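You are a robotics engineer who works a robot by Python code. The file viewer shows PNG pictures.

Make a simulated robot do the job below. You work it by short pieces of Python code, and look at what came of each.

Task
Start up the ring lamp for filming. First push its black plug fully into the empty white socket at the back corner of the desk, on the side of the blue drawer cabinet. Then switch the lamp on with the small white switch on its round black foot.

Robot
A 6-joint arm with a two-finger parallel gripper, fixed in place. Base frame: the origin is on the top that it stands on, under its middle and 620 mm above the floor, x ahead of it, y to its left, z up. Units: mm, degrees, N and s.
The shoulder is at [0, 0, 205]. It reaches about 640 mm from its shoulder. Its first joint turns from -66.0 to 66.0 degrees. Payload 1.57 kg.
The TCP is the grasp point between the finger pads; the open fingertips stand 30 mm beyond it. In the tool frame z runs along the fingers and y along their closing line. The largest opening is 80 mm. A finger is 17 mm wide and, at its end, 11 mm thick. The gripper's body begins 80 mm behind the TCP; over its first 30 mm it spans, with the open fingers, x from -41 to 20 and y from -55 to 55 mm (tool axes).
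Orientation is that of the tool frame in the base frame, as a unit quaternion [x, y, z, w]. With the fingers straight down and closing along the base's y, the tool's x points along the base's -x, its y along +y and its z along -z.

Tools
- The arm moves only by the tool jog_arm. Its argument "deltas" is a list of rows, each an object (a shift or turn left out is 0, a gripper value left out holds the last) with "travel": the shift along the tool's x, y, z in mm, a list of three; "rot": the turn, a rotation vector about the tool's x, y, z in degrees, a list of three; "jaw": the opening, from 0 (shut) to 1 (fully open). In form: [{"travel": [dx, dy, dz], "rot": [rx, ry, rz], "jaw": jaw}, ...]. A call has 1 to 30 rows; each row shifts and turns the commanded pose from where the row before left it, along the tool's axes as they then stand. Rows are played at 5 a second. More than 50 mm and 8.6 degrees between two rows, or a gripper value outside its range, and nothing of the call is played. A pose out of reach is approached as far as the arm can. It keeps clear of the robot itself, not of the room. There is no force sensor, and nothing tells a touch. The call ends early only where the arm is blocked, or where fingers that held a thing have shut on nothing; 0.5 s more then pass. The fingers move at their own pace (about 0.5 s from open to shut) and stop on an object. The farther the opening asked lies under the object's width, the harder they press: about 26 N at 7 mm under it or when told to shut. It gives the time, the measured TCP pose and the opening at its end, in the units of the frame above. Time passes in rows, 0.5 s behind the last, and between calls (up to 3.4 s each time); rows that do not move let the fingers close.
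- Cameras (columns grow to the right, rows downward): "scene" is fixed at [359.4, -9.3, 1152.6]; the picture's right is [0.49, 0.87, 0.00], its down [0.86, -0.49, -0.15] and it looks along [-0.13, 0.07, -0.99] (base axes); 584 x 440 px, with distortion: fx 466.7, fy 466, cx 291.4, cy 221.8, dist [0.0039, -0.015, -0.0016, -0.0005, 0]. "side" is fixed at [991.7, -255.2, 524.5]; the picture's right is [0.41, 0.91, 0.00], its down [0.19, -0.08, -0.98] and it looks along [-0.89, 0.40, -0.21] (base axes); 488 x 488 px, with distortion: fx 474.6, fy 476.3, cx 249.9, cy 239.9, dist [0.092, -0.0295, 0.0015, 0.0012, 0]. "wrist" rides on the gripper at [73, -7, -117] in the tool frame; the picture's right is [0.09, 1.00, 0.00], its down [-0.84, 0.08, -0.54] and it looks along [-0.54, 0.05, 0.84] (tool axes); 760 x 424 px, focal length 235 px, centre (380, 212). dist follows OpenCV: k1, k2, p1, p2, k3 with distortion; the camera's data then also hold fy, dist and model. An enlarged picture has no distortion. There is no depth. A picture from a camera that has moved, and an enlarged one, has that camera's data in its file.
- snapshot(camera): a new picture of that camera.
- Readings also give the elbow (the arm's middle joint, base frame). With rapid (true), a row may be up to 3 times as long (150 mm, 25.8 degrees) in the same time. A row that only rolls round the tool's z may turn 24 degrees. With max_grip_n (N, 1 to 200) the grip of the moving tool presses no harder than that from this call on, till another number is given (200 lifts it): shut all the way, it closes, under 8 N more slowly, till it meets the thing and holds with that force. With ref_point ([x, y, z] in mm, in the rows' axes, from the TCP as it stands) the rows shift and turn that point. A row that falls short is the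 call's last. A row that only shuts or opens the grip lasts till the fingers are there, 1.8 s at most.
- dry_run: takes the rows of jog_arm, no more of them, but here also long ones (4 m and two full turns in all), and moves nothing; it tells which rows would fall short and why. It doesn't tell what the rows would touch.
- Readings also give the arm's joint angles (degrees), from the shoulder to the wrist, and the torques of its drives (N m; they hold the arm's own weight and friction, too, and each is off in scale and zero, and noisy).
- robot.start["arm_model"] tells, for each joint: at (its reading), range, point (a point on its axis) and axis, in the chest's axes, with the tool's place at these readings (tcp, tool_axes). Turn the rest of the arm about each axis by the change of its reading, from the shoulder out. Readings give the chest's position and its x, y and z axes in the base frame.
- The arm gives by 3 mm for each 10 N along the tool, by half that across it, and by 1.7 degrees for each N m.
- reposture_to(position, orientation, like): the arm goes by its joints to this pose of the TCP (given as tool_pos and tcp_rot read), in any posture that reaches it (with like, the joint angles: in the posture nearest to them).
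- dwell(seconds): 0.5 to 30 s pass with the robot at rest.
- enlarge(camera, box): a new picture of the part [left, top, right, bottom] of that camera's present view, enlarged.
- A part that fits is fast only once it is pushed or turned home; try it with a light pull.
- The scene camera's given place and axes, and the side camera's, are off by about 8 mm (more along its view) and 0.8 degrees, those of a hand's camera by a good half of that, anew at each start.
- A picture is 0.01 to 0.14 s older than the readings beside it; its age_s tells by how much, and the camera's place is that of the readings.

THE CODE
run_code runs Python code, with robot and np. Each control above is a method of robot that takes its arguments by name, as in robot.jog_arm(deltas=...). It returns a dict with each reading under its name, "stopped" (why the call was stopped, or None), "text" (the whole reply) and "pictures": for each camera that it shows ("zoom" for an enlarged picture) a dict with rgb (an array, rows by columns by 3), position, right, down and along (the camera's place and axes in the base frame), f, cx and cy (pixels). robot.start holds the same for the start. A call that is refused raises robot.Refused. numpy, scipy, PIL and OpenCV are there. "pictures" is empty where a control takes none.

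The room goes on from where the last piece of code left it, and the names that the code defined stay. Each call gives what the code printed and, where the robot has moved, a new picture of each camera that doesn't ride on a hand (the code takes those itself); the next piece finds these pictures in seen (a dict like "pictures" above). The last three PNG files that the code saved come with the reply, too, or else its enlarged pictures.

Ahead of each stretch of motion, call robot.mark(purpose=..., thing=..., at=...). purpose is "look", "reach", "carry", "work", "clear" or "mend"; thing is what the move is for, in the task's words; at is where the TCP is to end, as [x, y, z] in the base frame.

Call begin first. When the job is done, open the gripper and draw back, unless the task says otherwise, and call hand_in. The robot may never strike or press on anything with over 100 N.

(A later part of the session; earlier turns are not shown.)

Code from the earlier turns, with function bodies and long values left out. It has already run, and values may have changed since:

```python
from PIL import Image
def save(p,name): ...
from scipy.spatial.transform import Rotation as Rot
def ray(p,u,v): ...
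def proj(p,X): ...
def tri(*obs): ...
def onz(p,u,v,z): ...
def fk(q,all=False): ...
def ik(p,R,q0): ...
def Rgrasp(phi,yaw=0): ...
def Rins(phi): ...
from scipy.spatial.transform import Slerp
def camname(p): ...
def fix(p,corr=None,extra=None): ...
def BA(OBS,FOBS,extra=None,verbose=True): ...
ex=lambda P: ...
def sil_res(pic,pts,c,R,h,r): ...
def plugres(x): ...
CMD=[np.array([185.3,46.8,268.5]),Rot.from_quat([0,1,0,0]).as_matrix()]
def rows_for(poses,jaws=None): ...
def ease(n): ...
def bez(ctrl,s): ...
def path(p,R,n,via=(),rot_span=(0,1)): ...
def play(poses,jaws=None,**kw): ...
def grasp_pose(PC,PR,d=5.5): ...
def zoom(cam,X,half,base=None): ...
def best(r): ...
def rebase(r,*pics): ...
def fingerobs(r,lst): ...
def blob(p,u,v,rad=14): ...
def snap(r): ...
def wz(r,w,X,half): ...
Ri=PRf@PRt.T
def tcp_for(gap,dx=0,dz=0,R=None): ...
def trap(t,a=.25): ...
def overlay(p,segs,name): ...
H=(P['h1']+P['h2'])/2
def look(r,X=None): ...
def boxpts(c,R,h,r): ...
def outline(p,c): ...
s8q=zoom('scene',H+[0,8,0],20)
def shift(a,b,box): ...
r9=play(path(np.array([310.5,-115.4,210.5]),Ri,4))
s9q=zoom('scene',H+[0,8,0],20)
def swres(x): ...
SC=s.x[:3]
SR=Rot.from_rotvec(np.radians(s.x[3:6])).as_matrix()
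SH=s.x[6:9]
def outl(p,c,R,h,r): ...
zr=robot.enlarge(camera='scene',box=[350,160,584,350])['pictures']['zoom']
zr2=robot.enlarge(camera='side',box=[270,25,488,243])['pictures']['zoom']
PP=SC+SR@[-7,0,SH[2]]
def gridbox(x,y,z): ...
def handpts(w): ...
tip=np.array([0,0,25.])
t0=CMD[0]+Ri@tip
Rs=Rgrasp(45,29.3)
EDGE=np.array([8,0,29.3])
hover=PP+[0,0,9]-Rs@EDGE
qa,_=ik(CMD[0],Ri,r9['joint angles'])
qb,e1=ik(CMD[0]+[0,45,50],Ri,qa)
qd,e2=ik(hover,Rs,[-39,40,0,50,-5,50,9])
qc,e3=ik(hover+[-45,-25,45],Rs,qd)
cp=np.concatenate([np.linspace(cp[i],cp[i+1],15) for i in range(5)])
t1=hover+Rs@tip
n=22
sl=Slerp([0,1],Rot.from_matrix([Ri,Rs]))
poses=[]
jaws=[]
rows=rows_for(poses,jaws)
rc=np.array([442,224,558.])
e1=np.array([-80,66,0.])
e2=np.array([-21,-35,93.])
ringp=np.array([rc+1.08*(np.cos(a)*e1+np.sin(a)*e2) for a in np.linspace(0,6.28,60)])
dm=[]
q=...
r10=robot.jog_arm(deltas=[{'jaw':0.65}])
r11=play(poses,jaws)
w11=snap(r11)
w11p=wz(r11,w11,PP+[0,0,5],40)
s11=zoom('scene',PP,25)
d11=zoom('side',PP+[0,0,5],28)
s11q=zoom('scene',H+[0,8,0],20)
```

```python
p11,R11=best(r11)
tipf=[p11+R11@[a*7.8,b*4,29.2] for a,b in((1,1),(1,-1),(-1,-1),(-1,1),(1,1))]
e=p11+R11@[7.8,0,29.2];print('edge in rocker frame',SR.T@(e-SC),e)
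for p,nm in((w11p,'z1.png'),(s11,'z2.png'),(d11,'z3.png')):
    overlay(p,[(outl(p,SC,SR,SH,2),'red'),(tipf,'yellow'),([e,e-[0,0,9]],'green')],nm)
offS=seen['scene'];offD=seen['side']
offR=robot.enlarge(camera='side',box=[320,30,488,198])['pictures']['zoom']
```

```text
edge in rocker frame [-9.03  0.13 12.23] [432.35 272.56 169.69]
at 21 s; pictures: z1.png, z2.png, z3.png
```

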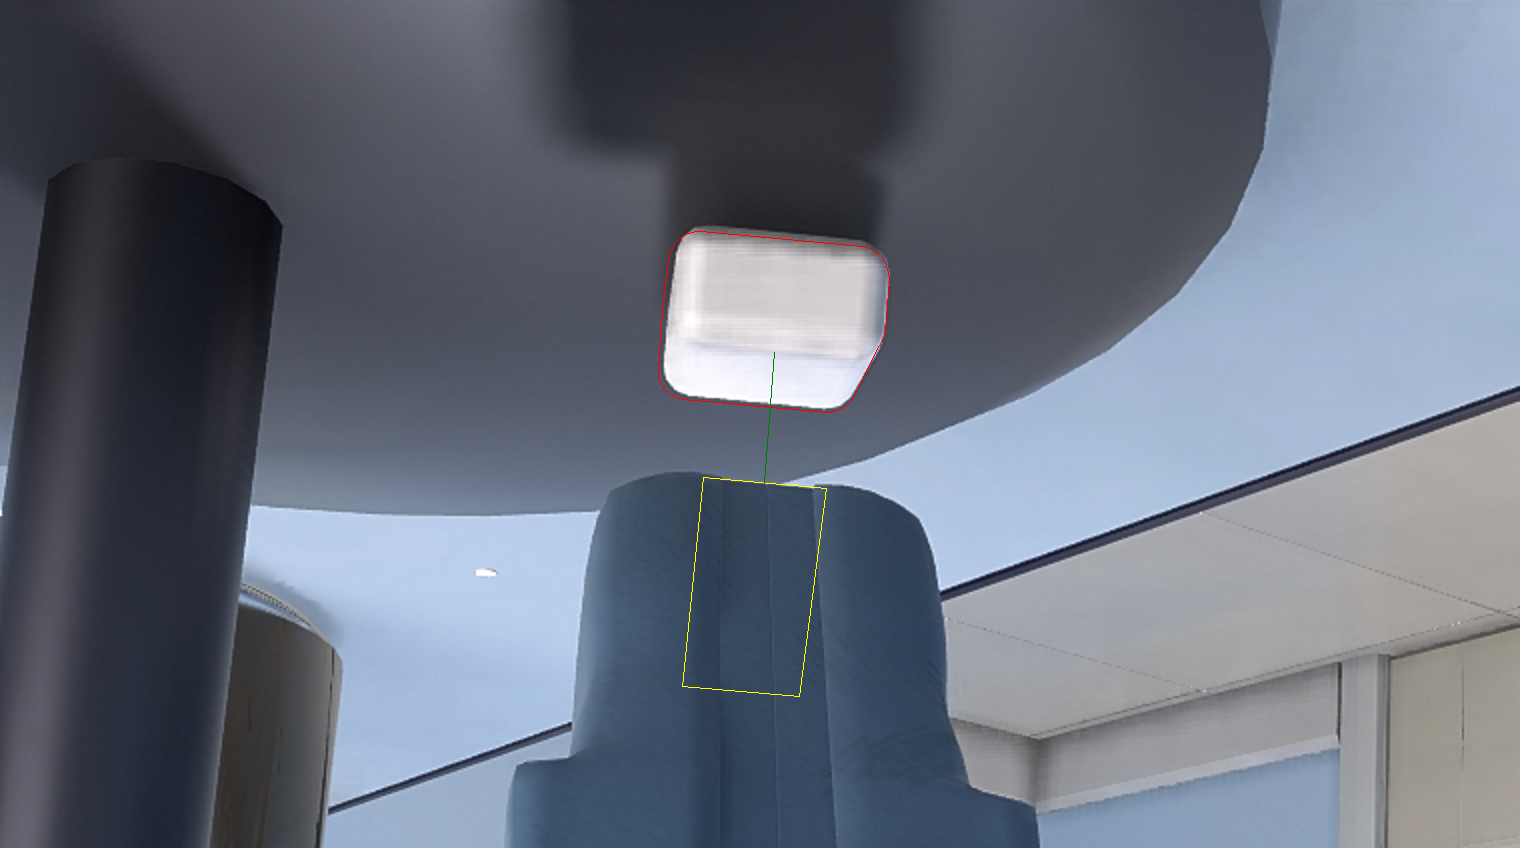

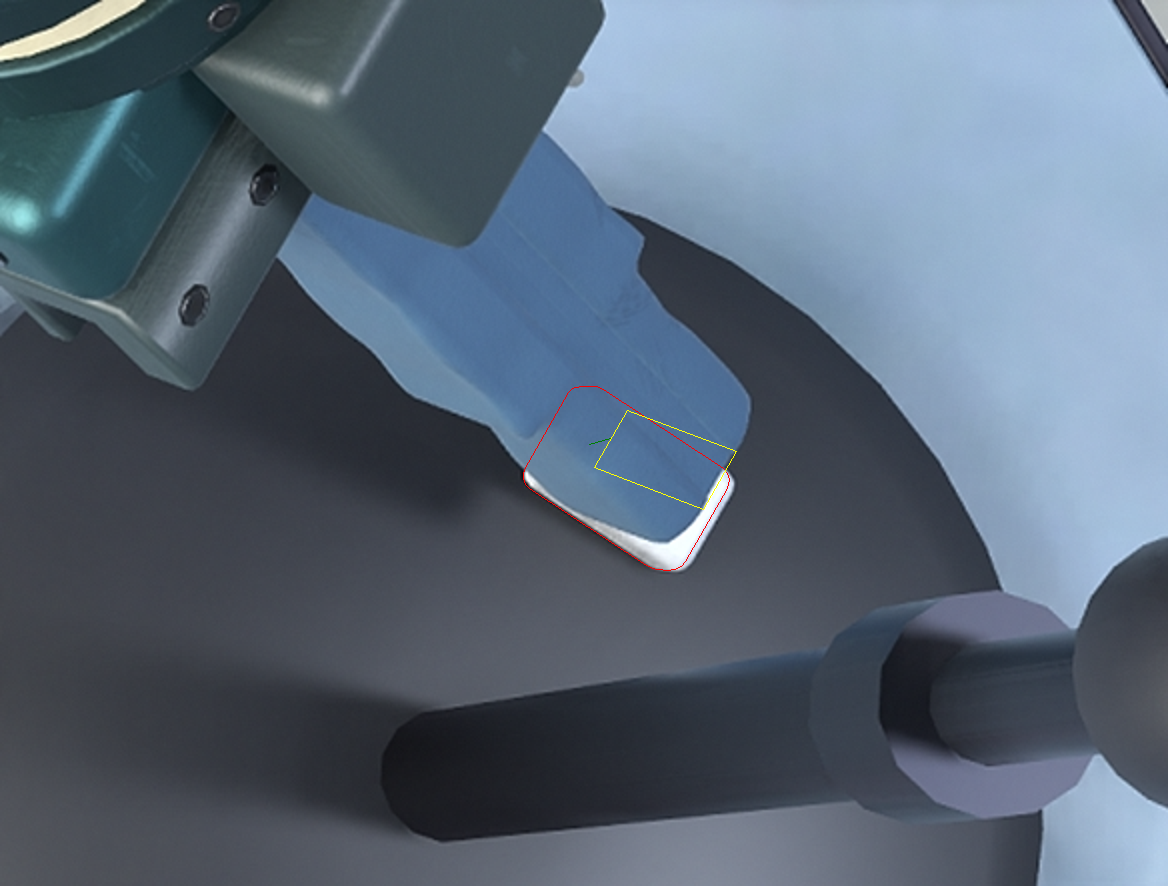

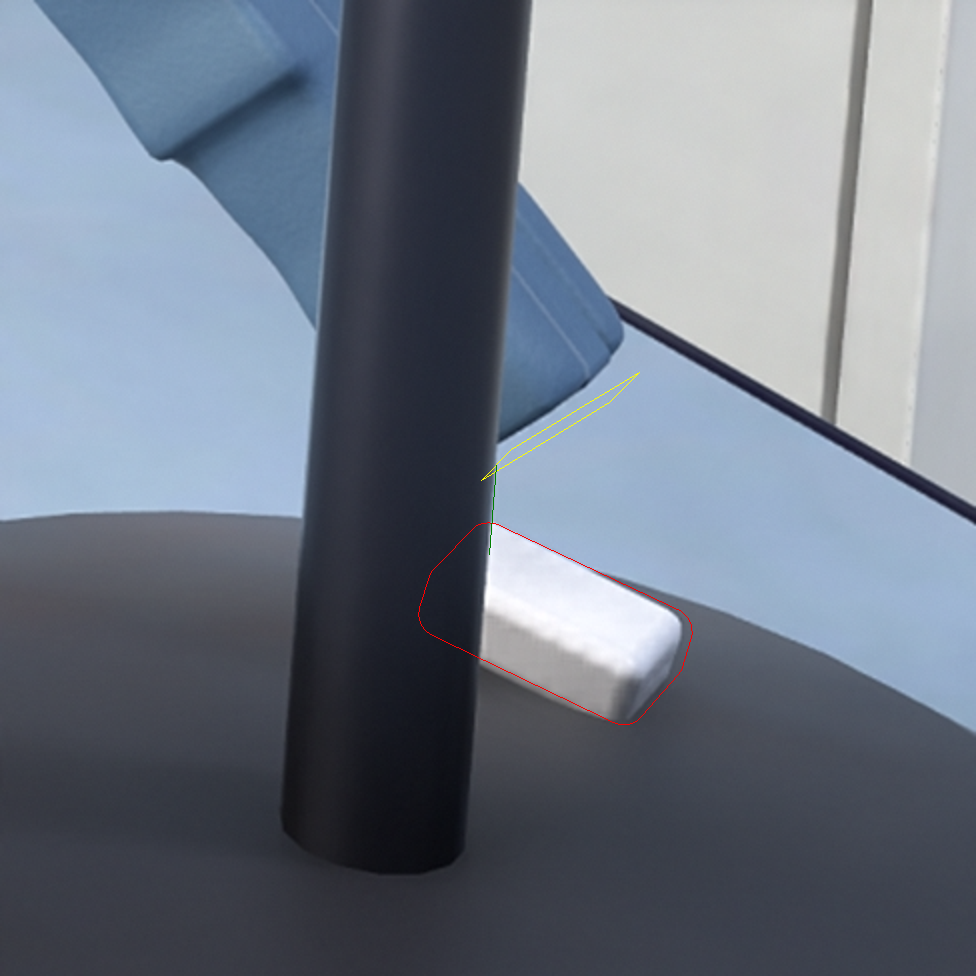

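```python
fw=np.array([np.cos(np.radians(29.3)),np.sin(np.radians(29.3)),0])
tgt=hover+0.9*fw+[0,0,-13.5]
robot.mark(purpose='work',thing='small white switch',at=[float(a) for a in tgt])
r12=play([(hover+0.9*fw+[0,0,-d],Rs) for d in(3,6.5,9.5,11.7,13.5)])
w12=snap(r12);w12p=wz(r12,w12,PP,40);d12=zoom('side',PP+[0,0,5],28)
save(w12p,'z1.png');save(d12,'z2.png')
onR=robot.enlarge(camera='side',box=[320,30,488,198])['pictures']['zoom']
Image.fromarray(np.hstack([offR['rgb'],onR['rgb']]).astype(np.uint8)).save('z3.png')
```

```text
time: 22.0
tool_pos: [420.6, 264.7, 184.2]
tcp_rot: [-0.235, 0.893, 0.095, 0.372]
grip_width: 0.1
joint angles: [-39.9, 35.5, 0.0, 77.3, -19.5, 23.9, 25.2]
joint torques: [0.22, -4.9, -0.05, -2.11, -0.35, -0.51, 0.04]
elbow: [115.0, 96.5, 376.5]
joints allow a turn about the tool's z of: [150.0, -200.0]
chest position: [0.8, 0.9, 205.2]
chest axes: [[1.0, 0.0, 0.0001], [0.0, 1.0, 0.0], [-0.0001, 0.0, 1.0]]
stopped None cmd [420.48 265.67 182.77] err [ 0.12 -0.97  1.43] [-0.18 -0.28  0.06] fk [420.35 264.14 184.  ]
at 22 s; pictures: scene, side, z1.png, z2.png, z3.png
```

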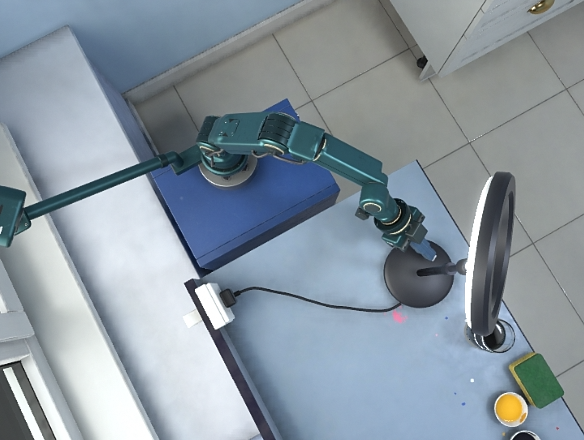

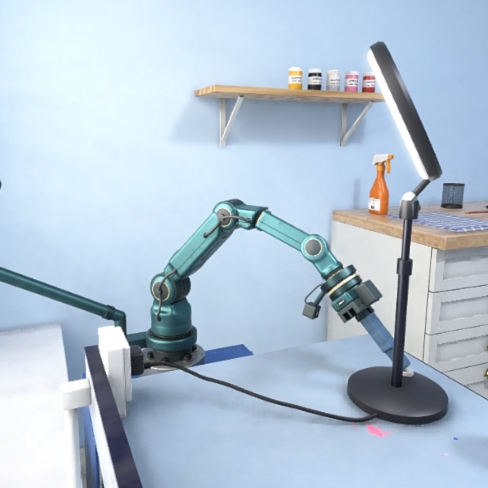

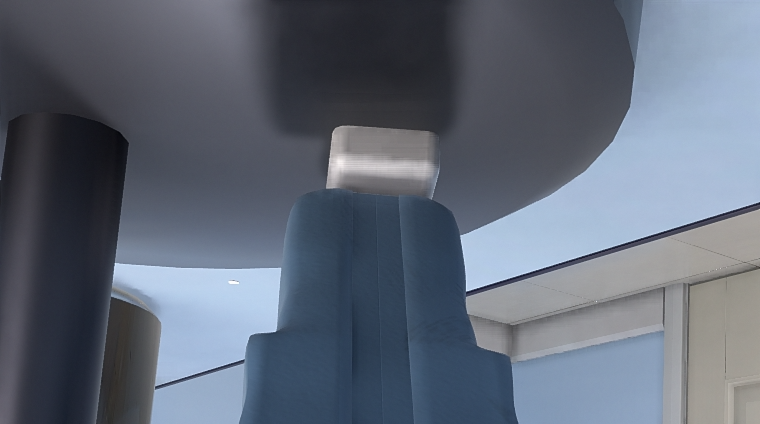

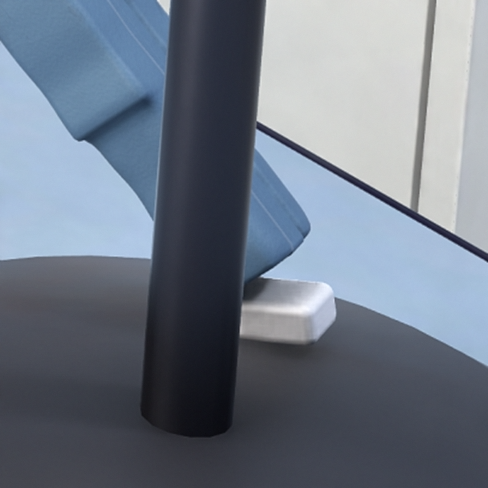

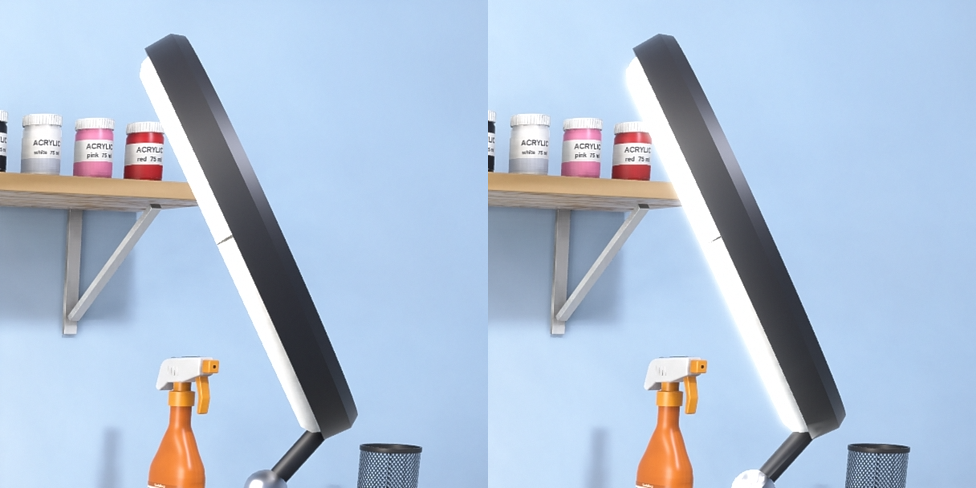

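```python
end=CMD[0]-100*fw+[0,0,85]
poses=path(end,Rs,9,via=[CMD[0]+[0,0,40]-8*fw]);jaws=[None]*6+[1.0]*3
q=np.array(r12['joint angles'])
for (p,R),j in zip(poses,jaws):
    q,e=ik(p,R,q);X=p+handpts((j or 0)*80)@R.T
    print(q.round(0),round(e,1),'pole',round(np.linalg.norm(X[:,:2]-[458.3,238.4],axis=1).min()-11),'ring',np.linalg.norm(X[:,None]-ringp,axis=2).min().round())
dr=robot.dry_run(deltas=rows_for(poses,jaws))['text'];print(dr);assert 'every row' in dr
robot.mark(purpose='clear',thing='small white switch',at=[float(a) for a in end])
r13=play(poses,jaws)
d13=zoom('side',PP+[0,0,5],28);onR=robot.enlarge(camera='side',box=[320,30,488,198])['pictures']['zoom'];d13p=zoom('side',H+[0,15,0],40)
Image.fromarray(np.hstack([d13['rgb'],onR['rgb'],d13p['rgb']]).astype(np.uint8)).save('z1.png')
s13q=zoom('scene',H+[0,8,0],20);print('plug shift px',shift(s8q,s13q,(375,125,460,215)))
overlay(s13q,[(outline(s13q,H+[0,11.4,0]),'red')],'z2.png');save(snap(r13),'z3.png')
```

```text
[-40.  36.   0.  77. -18.  25.  24.] 0.0 pole 18 ring 165.0
[-40.  34.   0.  76. -18.  26.  24.] 0.0 pole 18 ring 162.0
[-40.  32.   0.  77. -17.  28.  23.] 0.0 pole 18 ring 159.0
[-41.  28.   0.  79. -17.  29.  23.] 0.0 pole 21 ring 158.0
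[-41.  23.   0.  84. -17.  30.  23.] 0.0 pole 31 ring 159.0
[-42.  17.   0.  88. -18.  31.  24.] 0.0 pole 47 ring 164.0
[-43.  12.   0.  93. -18.  32.  25.] 0.0 pole 60 ring 171.0
[-44.   8.   0.  96. -19.  34.  26.] 0.0 pole 75 ring 177.0
[-44.   6.   0.  97. -19.  34.  27.] 0.0 pole 81 ring 180.0
every row is in reach
time: 24.2
tool_pos: [333.1, 216.2, 266.3]
tcp_rot: [-0.233, 0.894, 0.097, 0.371]
grip_width: 79.8
joint angles: [-44.1, 5.9, 0.0, 98.0, -19.0, 33.4, 26.6]
joint torques: [-0.32, -4.62, -0.04, -3.3, -0.41, -0.52, -0.02]
elbow: [35.0, 32.9, 428.3]
joints allow a turn about the tool's z of: [140.0, -200.0]
chest position: [0.8, 0.9, 205.2]
chest axes: [[1.0, 0.0, 0.0], [0.0, 1.0, 0.0], [0.0, 0.0, 1.0]]
stopped None cmd [333.27 216.74 267.77] err [-0.17 -0.54 -1.47] [ 0.07 -0.06 -0.07] fk [333.08 216.21 266.24]
plug shift px (array([ 0.2, -0.2]), 0.9926183223724365)
at 24 s; pictures: scene, side, z1.png, z2.png, z3.png
```

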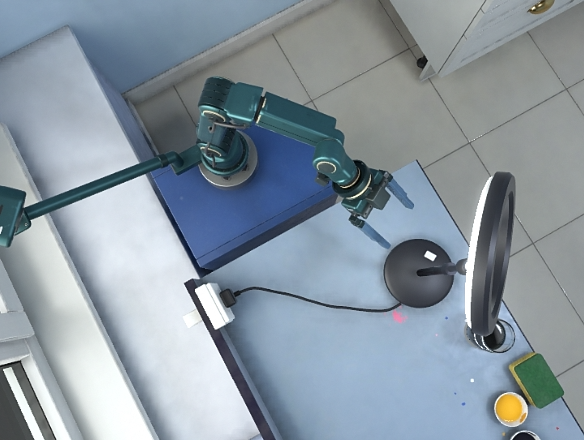

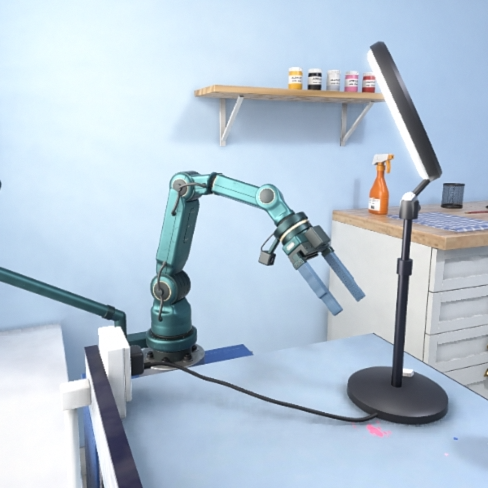

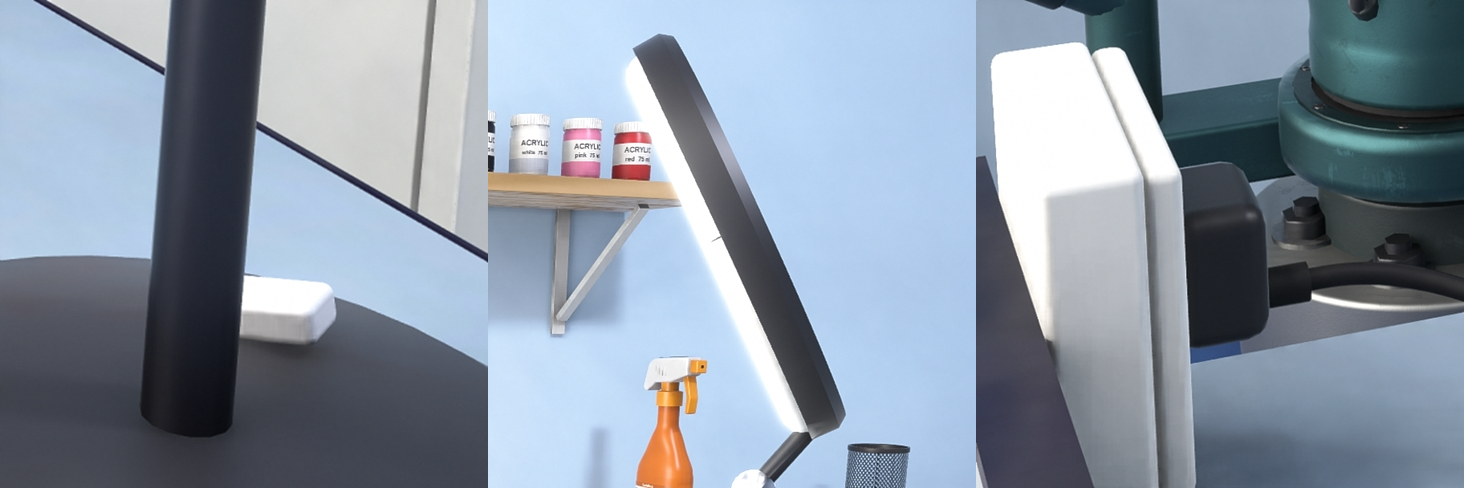

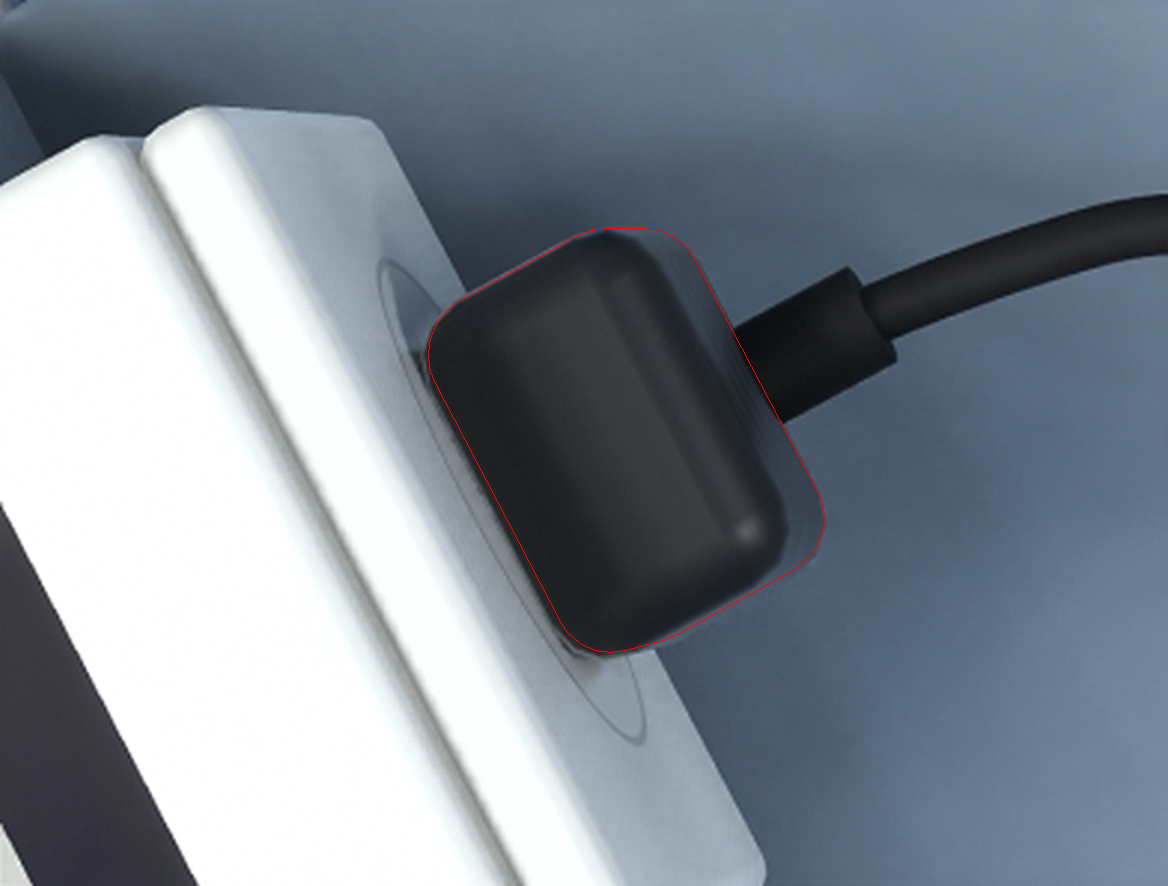

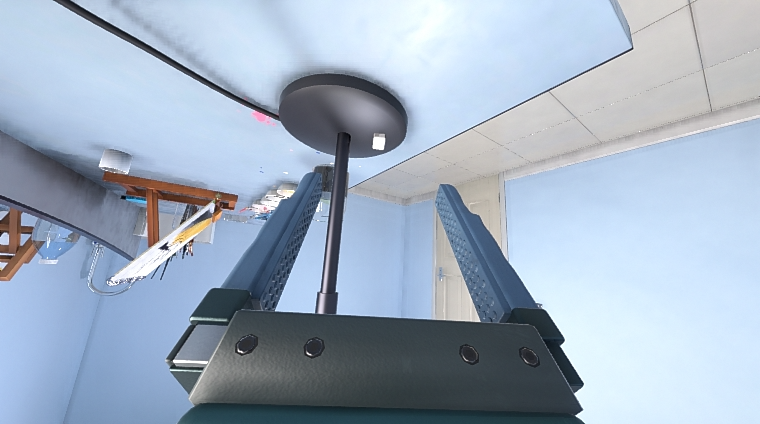

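Request:
hand_in()

```text
Handed in.
```

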